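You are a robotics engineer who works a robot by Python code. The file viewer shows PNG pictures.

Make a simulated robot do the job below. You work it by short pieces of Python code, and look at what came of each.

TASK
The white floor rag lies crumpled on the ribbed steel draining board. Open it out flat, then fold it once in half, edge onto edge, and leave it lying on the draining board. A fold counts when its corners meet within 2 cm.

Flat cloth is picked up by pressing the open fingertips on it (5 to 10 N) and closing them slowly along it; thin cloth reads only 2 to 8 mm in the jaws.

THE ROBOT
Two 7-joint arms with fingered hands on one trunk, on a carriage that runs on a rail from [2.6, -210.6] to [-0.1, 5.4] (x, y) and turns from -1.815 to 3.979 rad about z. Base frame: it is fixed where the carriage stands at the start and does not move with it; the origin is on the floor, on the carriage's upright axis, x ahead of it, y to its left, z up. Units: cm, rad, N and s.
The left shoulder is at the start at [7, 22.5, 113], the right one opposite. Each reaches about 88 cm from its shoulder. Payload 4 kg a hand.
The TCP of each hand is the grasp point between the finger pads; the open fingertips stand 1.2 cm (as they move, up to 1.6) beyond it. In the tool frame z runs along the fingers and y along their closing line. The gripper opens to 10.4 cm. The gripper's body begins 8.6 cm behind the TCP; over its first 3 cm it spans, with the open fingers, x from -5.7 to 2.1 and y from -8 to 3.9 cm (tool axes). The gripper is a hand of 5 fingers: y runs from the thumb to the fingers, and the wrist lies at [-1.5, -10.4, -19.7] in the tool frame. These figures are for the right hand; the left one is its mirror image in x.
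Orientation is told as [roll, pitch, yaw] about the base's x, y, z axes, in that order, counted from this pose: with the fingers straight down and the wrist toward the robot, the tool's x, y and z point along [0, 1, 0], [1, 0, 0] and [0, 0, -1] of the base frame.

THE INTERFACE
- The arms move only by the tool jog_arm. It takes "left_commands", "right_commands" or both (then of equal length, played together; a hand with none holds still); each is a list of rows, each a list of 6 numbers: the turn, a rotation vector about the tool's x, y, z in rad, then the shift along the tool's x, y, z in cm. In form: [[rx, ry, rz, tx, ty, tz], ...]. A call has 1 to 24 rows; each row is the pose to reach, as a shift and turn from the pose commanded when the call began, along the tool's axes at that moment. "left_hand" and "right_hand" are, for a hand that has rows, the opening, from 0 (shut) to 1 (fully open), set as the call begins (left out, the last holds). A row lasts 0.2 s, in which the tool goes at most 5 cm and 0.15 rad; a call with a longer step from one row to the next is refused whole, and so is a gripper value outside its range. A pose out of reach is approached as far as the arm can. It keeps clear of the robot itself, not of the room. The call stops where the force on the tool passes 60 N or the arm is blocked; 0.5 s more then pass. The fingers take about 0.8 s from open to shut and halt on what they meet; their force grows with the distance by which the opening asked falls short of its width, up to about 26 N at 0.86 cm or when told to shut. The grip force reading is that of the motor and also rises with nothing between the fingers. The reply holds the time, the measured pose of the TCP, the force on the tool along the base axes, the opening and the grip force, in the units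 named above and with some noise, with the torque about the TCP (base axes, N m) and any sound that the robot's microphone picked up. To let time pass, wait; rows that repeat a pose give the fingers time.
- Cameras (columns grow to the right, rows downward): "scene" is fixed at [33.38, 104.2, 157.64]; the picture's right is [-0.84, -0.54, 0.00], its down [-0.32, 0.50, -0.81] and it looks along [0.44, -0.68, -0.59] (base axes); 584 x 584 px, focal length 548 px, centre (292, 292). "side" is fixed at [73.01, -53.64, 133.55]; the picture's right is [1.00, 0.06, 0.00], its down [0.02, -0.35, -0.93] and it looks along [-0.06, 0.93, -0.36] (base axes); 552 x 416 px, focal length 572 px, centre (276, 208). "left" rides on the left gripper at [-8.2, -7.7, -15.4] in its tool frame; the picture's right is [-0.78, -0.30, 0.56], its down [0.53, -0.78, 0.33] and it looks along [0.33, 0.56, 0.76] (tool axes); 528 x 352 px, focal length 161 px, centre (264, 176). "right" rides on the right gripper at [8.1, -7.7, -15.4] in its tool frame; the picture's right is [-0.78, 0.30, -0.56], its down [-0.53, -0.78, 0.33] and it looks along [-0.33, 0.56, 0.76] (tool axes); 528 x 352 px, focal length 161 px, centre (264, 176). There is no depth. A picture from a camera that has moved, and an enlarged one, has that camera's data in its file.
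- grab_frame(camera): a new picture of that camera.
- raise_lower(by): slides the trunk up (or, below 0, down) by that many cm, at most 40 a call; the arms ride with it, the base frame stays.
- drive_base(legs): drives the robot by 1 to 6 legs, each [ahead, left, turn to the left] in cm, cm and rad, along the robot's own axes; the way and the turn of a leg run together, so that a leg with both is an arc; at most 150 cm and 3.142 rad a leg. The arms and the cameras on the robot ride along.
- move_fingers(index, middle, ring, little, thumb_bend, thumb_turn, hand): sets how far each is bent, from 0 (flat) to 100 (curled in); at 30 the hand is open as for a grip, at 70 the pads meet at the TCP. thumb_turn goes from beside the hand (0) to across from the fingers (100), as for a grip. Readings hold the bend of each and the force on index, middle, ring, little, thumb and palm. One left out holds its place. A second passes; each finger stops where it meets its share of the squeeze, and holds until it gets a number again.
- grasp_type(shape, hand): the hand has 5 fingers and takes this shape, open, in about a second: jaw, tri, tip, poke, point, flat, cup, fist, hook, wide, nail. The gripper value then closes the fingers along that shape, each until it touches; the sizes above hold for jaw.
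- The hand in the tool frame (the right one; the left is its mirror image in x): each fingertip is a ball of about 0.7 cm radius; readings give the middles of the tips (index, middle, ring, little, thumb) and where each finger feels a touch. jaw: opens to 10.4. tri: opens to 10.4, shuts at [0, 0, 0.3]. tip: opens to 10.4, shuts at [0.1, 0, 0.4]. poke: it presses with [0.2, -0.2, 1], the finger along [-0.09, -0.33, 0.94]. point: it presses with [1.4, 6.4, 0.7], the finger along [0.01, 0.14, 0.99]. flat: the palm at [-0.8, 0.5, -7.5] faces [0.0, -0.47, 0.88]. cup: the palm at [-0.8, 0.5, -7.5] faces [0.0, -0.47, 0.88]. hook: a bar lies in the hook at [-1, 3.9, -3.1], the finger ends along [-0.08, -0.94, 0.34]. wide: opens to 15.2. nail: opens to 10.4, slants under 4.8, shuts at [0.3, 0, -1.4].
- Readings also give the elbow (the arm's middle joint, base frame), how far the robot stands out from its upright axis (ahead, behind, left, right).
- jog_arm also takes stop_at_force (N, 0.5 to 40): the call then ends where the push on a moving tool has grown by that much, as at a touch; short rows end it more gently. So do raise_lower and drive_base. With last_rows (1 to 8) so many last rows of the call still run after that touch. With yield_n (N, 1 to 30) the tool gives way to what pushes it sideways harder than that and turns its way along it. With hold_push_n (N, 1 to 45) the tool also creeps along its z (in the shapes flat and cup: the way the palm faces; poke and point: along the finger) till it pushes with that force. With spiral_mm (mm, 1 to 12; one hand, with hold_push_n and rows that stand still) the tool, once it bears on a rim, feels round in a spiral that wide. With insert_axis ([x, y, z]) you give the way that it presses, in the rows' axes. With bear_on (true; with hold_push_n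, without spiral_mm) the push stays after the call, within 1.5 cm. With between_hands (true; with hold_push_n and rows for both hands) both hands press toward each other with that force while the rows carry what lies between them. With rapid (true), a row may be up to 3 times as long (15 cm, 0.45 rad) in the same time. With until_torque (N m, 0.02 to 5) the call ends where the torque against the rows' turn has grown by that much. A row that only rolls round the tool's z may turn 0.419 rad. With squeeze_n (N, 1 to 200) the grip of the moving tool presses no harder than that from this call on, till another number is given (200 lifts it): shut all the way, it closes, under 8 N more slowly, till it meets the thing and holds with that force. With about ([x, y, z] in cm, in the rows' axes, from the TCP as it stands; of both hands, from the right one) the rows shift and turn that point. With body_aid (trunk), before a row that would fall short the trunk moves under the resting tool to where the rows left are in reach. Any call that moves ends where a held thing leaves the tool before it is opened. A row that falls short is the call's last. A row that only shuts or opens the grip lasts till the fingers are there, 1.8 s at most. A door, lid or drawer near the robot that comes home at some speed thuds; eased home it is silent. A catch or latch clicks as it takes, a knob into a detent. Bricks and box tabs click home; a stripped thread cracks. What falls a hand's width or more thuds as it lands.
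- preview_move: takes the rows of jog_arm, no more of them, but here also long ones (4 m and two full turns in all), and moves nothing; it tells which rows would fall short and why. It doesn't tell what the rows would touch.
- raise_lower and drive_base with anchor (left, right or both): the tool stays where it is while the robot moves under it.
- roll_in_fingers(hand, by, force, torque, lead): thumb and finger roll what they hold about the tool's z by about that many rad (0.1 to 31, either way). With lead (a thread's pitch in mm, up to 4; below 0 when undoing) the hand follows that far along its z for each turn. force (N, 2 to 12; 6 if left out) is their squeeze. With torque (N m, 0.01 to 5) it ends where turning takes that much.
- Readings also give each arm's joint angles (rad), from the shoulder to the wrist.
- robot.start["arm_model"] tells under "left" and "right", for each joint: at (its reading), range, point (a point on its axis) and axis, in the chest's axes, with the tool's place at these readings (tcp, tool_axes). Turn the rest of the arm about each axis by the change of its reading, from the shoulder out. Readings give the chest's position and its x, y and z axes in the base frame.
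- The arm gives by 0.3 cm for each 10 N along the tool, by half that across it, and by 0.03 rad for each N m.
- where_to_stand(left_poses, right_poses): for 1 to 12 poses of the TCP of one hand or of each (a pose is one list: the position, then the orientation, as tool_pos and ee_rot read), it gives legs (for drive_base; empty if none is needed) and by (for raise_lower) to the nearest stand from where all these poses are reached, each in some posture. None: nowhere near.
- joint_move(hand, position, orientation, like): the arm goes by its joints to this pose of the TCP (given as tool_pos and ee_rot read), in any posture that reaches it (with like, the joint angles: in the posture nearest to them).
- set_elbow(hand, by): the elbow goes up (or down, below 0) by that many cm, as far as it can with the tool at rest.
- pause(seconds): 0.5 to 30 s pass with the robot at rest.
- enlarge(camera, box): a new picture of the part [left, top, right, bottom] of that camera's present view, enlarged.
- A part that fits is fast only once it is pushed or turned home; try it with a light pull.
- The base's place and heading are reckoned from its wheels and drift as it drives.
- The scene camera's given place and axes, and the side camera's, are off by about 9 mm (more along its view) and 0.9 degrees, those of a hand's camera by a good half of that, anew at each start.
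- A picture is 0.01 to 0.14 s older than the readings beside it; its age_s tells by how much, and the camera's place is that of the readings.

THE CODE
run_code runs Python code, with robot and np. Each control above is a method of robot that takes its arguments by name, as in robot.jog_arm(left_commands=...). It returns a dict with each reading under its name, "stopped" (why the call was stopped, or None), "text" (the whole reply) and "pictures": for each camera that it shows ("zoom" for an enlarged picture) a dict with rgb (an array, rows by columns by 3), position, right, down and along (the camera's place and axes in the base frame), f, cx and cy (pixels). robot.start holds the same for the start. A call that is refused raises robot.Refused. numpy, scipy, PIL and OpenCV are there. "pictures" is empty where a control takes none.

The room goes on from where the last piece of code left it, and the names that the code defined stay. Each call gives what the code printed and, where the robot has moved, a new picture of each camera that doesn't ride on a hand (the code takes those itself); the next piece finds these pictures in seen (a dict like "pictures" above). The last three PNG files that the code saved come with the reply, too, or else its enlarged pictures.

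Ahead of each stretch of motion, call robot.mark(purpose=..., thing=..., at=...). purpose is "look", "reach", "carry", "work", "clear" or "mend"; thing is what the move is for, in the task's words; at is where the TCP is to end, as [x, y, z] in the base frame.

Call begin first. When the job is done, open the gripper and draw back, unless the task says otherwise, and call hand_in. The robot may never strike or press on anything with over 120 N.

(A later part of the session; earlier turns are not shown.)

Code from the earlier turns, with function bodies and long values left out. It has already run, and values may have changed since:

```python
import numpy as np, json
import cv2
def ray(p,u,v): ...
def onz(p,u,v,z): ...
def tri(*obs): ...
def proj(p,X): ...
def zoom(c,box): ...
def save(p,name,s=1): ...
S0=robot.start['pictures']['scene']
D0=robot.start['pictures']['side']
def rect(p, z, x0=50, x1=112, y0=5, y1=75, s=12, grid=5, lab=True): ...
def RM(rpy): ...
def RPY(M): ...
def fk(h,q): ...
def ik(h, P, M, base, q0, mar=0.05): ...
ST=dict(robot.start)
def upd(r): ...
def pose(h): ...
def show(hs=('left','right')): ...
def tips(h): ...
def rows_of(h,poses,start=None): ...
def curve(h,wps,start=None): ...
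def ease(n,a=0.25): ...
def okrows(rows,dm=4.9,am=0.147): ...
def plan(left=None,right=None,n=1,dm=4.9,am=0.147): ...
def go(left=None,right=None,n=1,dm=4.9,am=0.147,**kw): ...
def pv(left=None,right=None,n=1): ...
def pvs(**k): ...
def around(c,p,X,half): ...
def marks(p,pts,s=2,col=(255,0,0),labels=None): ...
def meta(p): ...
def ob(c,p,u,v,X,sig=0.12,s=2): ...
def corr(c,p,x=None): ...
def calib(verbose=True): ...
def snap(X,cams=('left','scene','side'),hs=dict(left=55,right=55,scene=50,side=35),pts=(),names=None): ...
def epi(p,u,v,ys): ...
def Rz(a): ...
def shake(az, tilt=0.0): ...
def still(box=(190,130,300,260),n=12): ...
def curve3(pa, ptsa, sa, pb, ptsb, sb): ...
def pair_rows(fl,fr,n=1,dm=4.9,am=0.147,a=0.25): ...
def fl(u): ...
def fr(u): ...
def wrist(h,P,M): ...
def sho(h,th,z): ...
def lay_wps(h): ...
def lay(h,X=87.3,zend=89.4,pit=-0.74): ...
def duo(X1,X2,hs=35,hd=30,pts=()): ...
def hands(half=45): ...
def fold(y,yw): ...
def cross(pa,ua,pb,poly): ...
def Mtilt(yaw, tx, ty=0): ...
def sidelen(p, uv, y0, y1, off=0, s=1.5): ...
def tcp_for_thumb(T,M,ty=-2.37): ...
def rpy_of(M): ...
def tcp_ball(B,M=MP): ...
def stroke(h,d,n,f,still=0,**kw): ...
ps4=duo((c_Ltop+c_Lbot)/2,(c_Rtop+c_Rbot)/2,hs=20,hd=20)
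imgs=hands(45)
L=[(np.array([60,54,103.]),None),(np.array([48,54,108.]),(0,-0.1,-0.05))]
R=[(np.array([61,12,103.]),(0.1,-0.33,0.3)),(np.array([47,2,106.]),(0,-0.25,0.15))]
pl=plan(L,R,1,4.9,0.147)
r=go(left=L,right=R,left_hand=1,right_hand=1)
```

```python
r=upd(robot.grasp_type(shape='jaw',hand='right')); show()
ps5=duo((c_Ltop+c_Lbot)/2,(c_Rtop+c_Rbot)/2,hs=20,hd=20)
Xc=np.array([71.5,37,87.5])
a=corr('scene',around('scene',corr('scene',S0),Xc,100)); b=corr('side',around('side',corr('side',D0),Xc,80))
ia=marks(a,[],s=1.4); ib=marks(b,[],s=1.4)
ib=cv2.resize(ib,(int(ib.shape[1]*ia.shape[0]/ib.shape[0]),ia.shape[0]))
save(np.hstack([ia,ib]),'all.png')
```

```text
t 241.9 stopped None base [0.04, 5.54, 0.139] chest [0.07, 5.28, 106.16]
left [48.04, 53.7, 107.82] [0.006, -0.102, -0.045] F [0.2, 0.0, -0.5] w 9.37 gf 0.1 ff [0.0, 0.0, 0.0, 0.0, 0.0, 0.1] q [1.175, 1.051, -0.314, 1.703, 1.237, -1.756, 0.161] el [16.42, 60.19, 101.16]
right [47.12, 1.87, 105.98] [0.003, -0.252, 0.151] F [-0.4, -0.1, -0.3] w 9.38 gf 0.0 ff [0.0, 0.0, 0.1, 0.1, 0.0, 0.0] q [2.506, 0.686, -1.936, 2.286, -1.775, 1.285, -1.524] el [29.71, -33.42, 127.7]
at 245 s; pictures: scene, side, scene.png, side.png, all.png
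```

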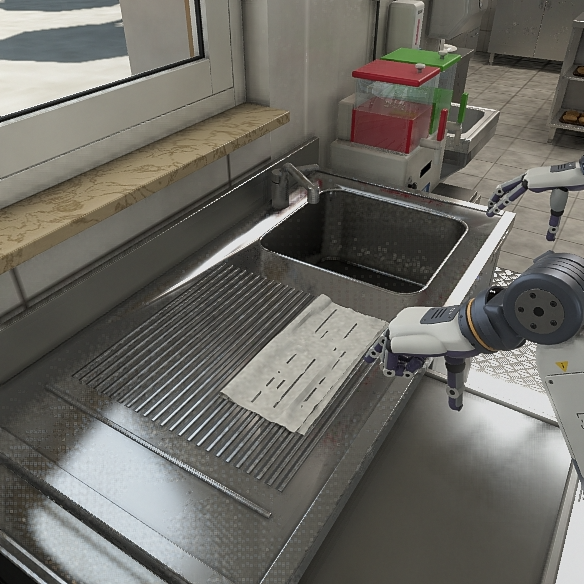

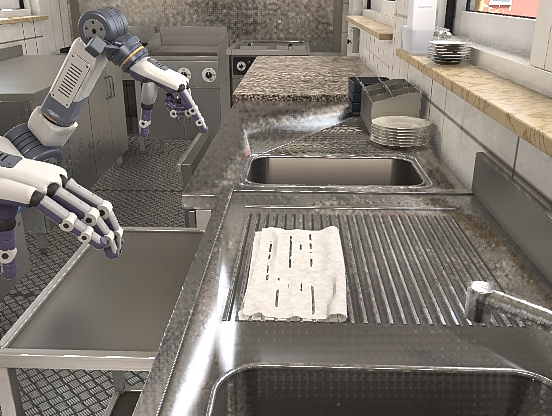

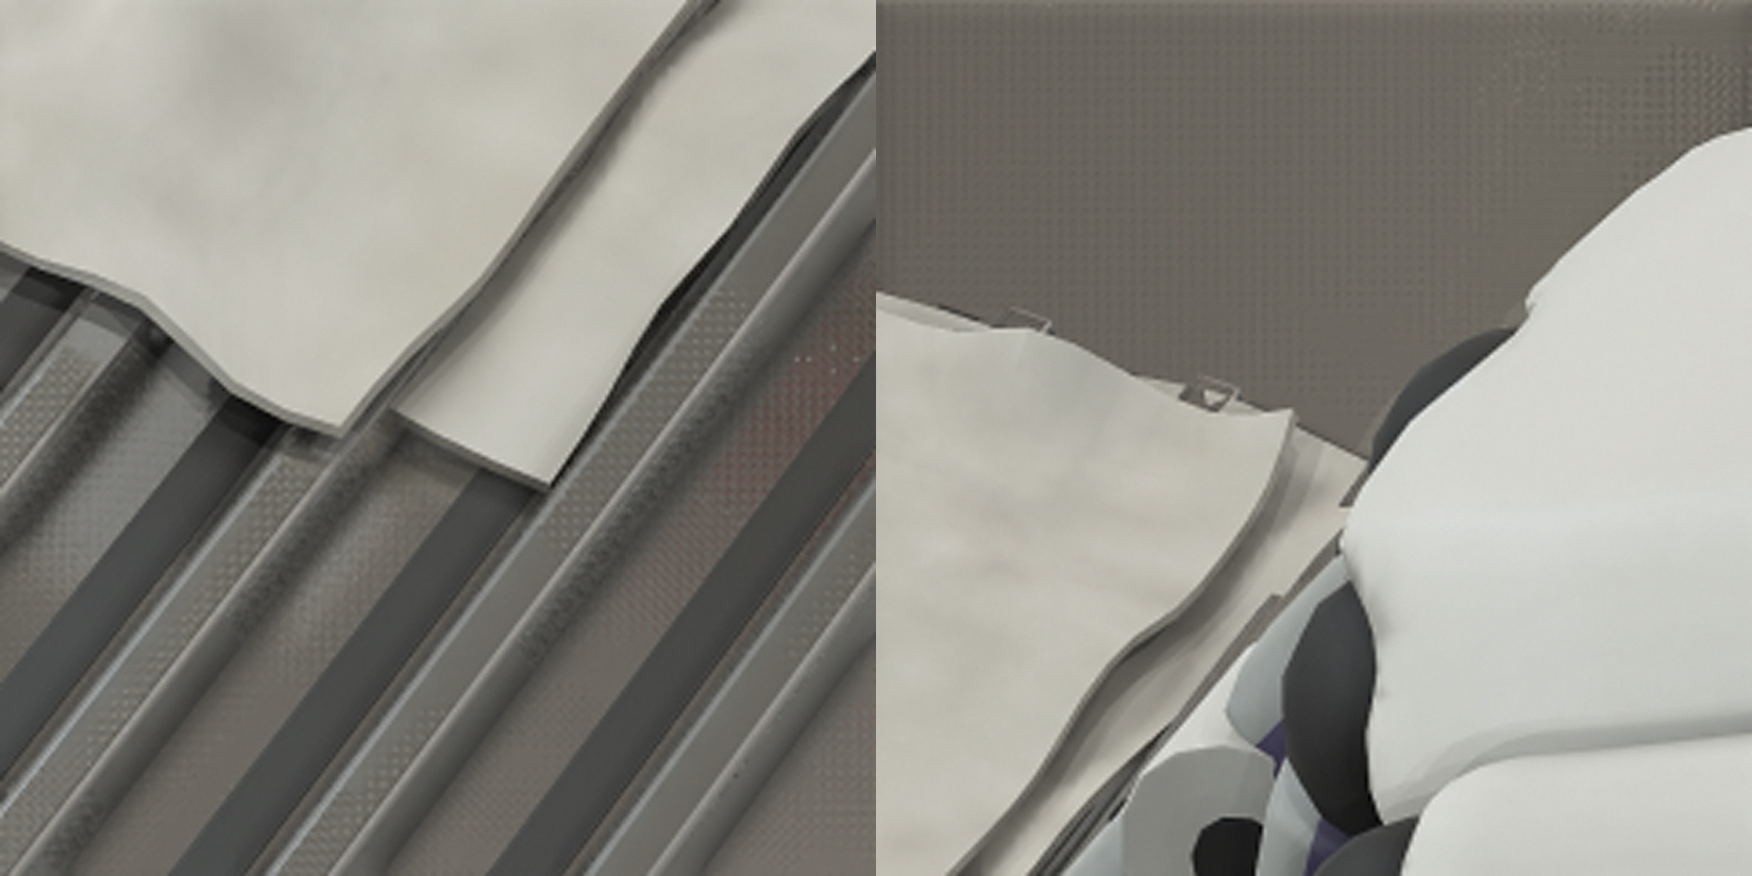

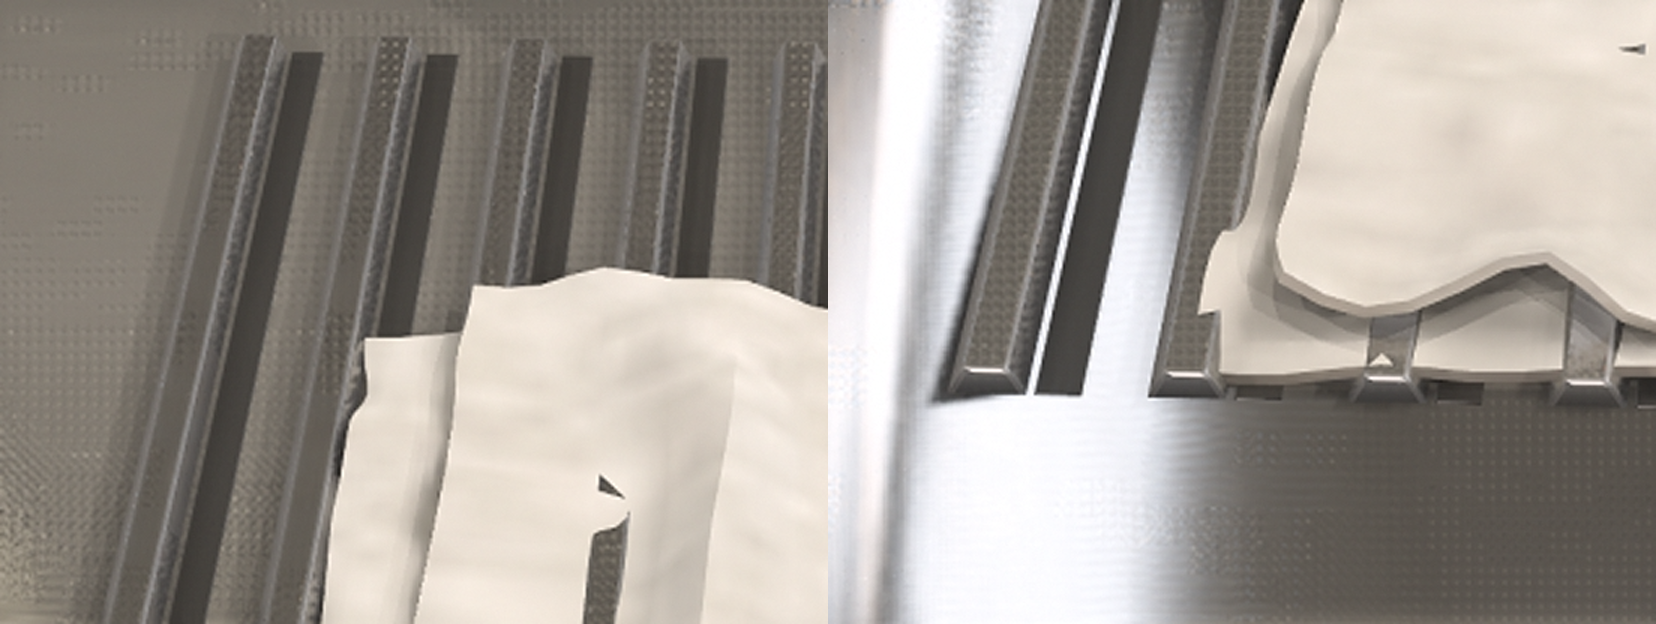

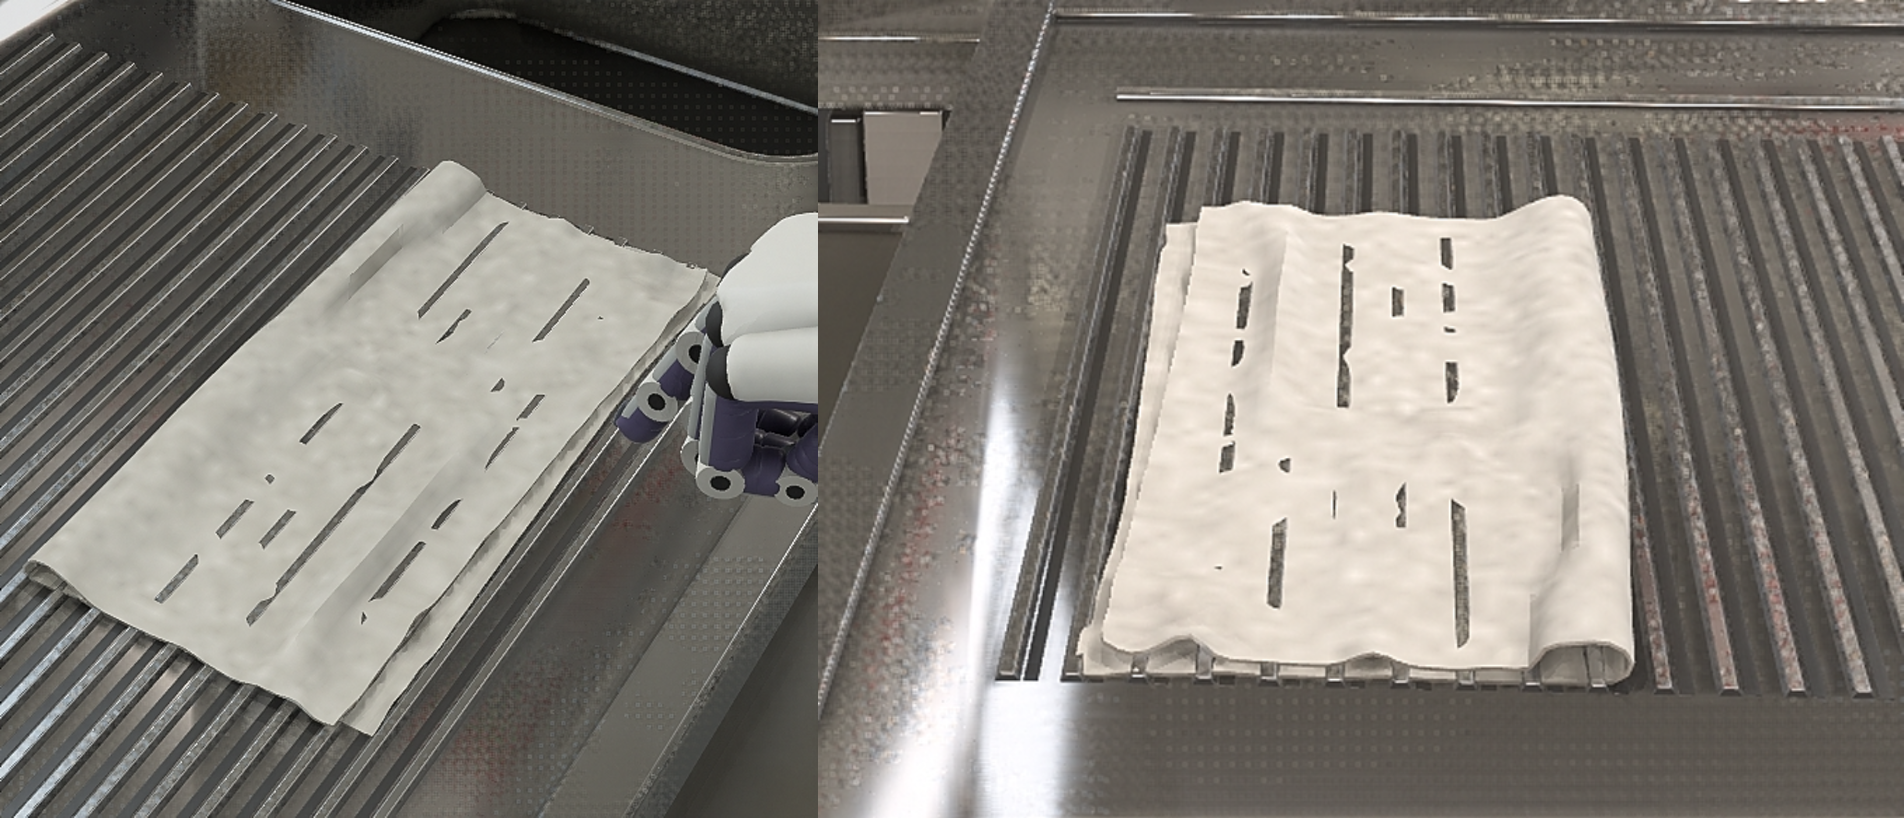

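```python
sA,sB,dA,dB=ps5
Lt,e1=tri((sA,342/1.5,433/1.5),(dA,473/1.5,286/1.5)); Lb_,e2=tri((sA,550/1.5,487/1.5),(dA,364/1.5,339/1.5))
Rt,e3=tri((sB,(1293-876)/1.5,411/1.5),(dB,(1280-828)/1.5,270/1.5))
Rb_,e4=tri((sB,(1385-876)/1.5,470/1.5),(dB,(1188-828)/1.5,375/1.5))
print(np.round(Lt,2),np.round(Lb_,2),e1,e2,np.linalg.norm(Lt-Lb_))
print(np.round(Rt,2),np.round(Rb_,2),e3,e4,np.linalg.norm(Rt-Rb_))
```

```text
[64.67 54.29 87.73] [63.32 53.57 87.26] [0.01, 0.01] [0.03, 0.03] 1.5991222405103727
[64.24 21.   87.96] [63.46 20.39 87.17] [0.0, 0.0] [0.05, 0.05] 1.2645654193159912
at 245 s; pictures: none, as the robot has not moved
```

Request:
hand_in()

```text
Handed in.
```

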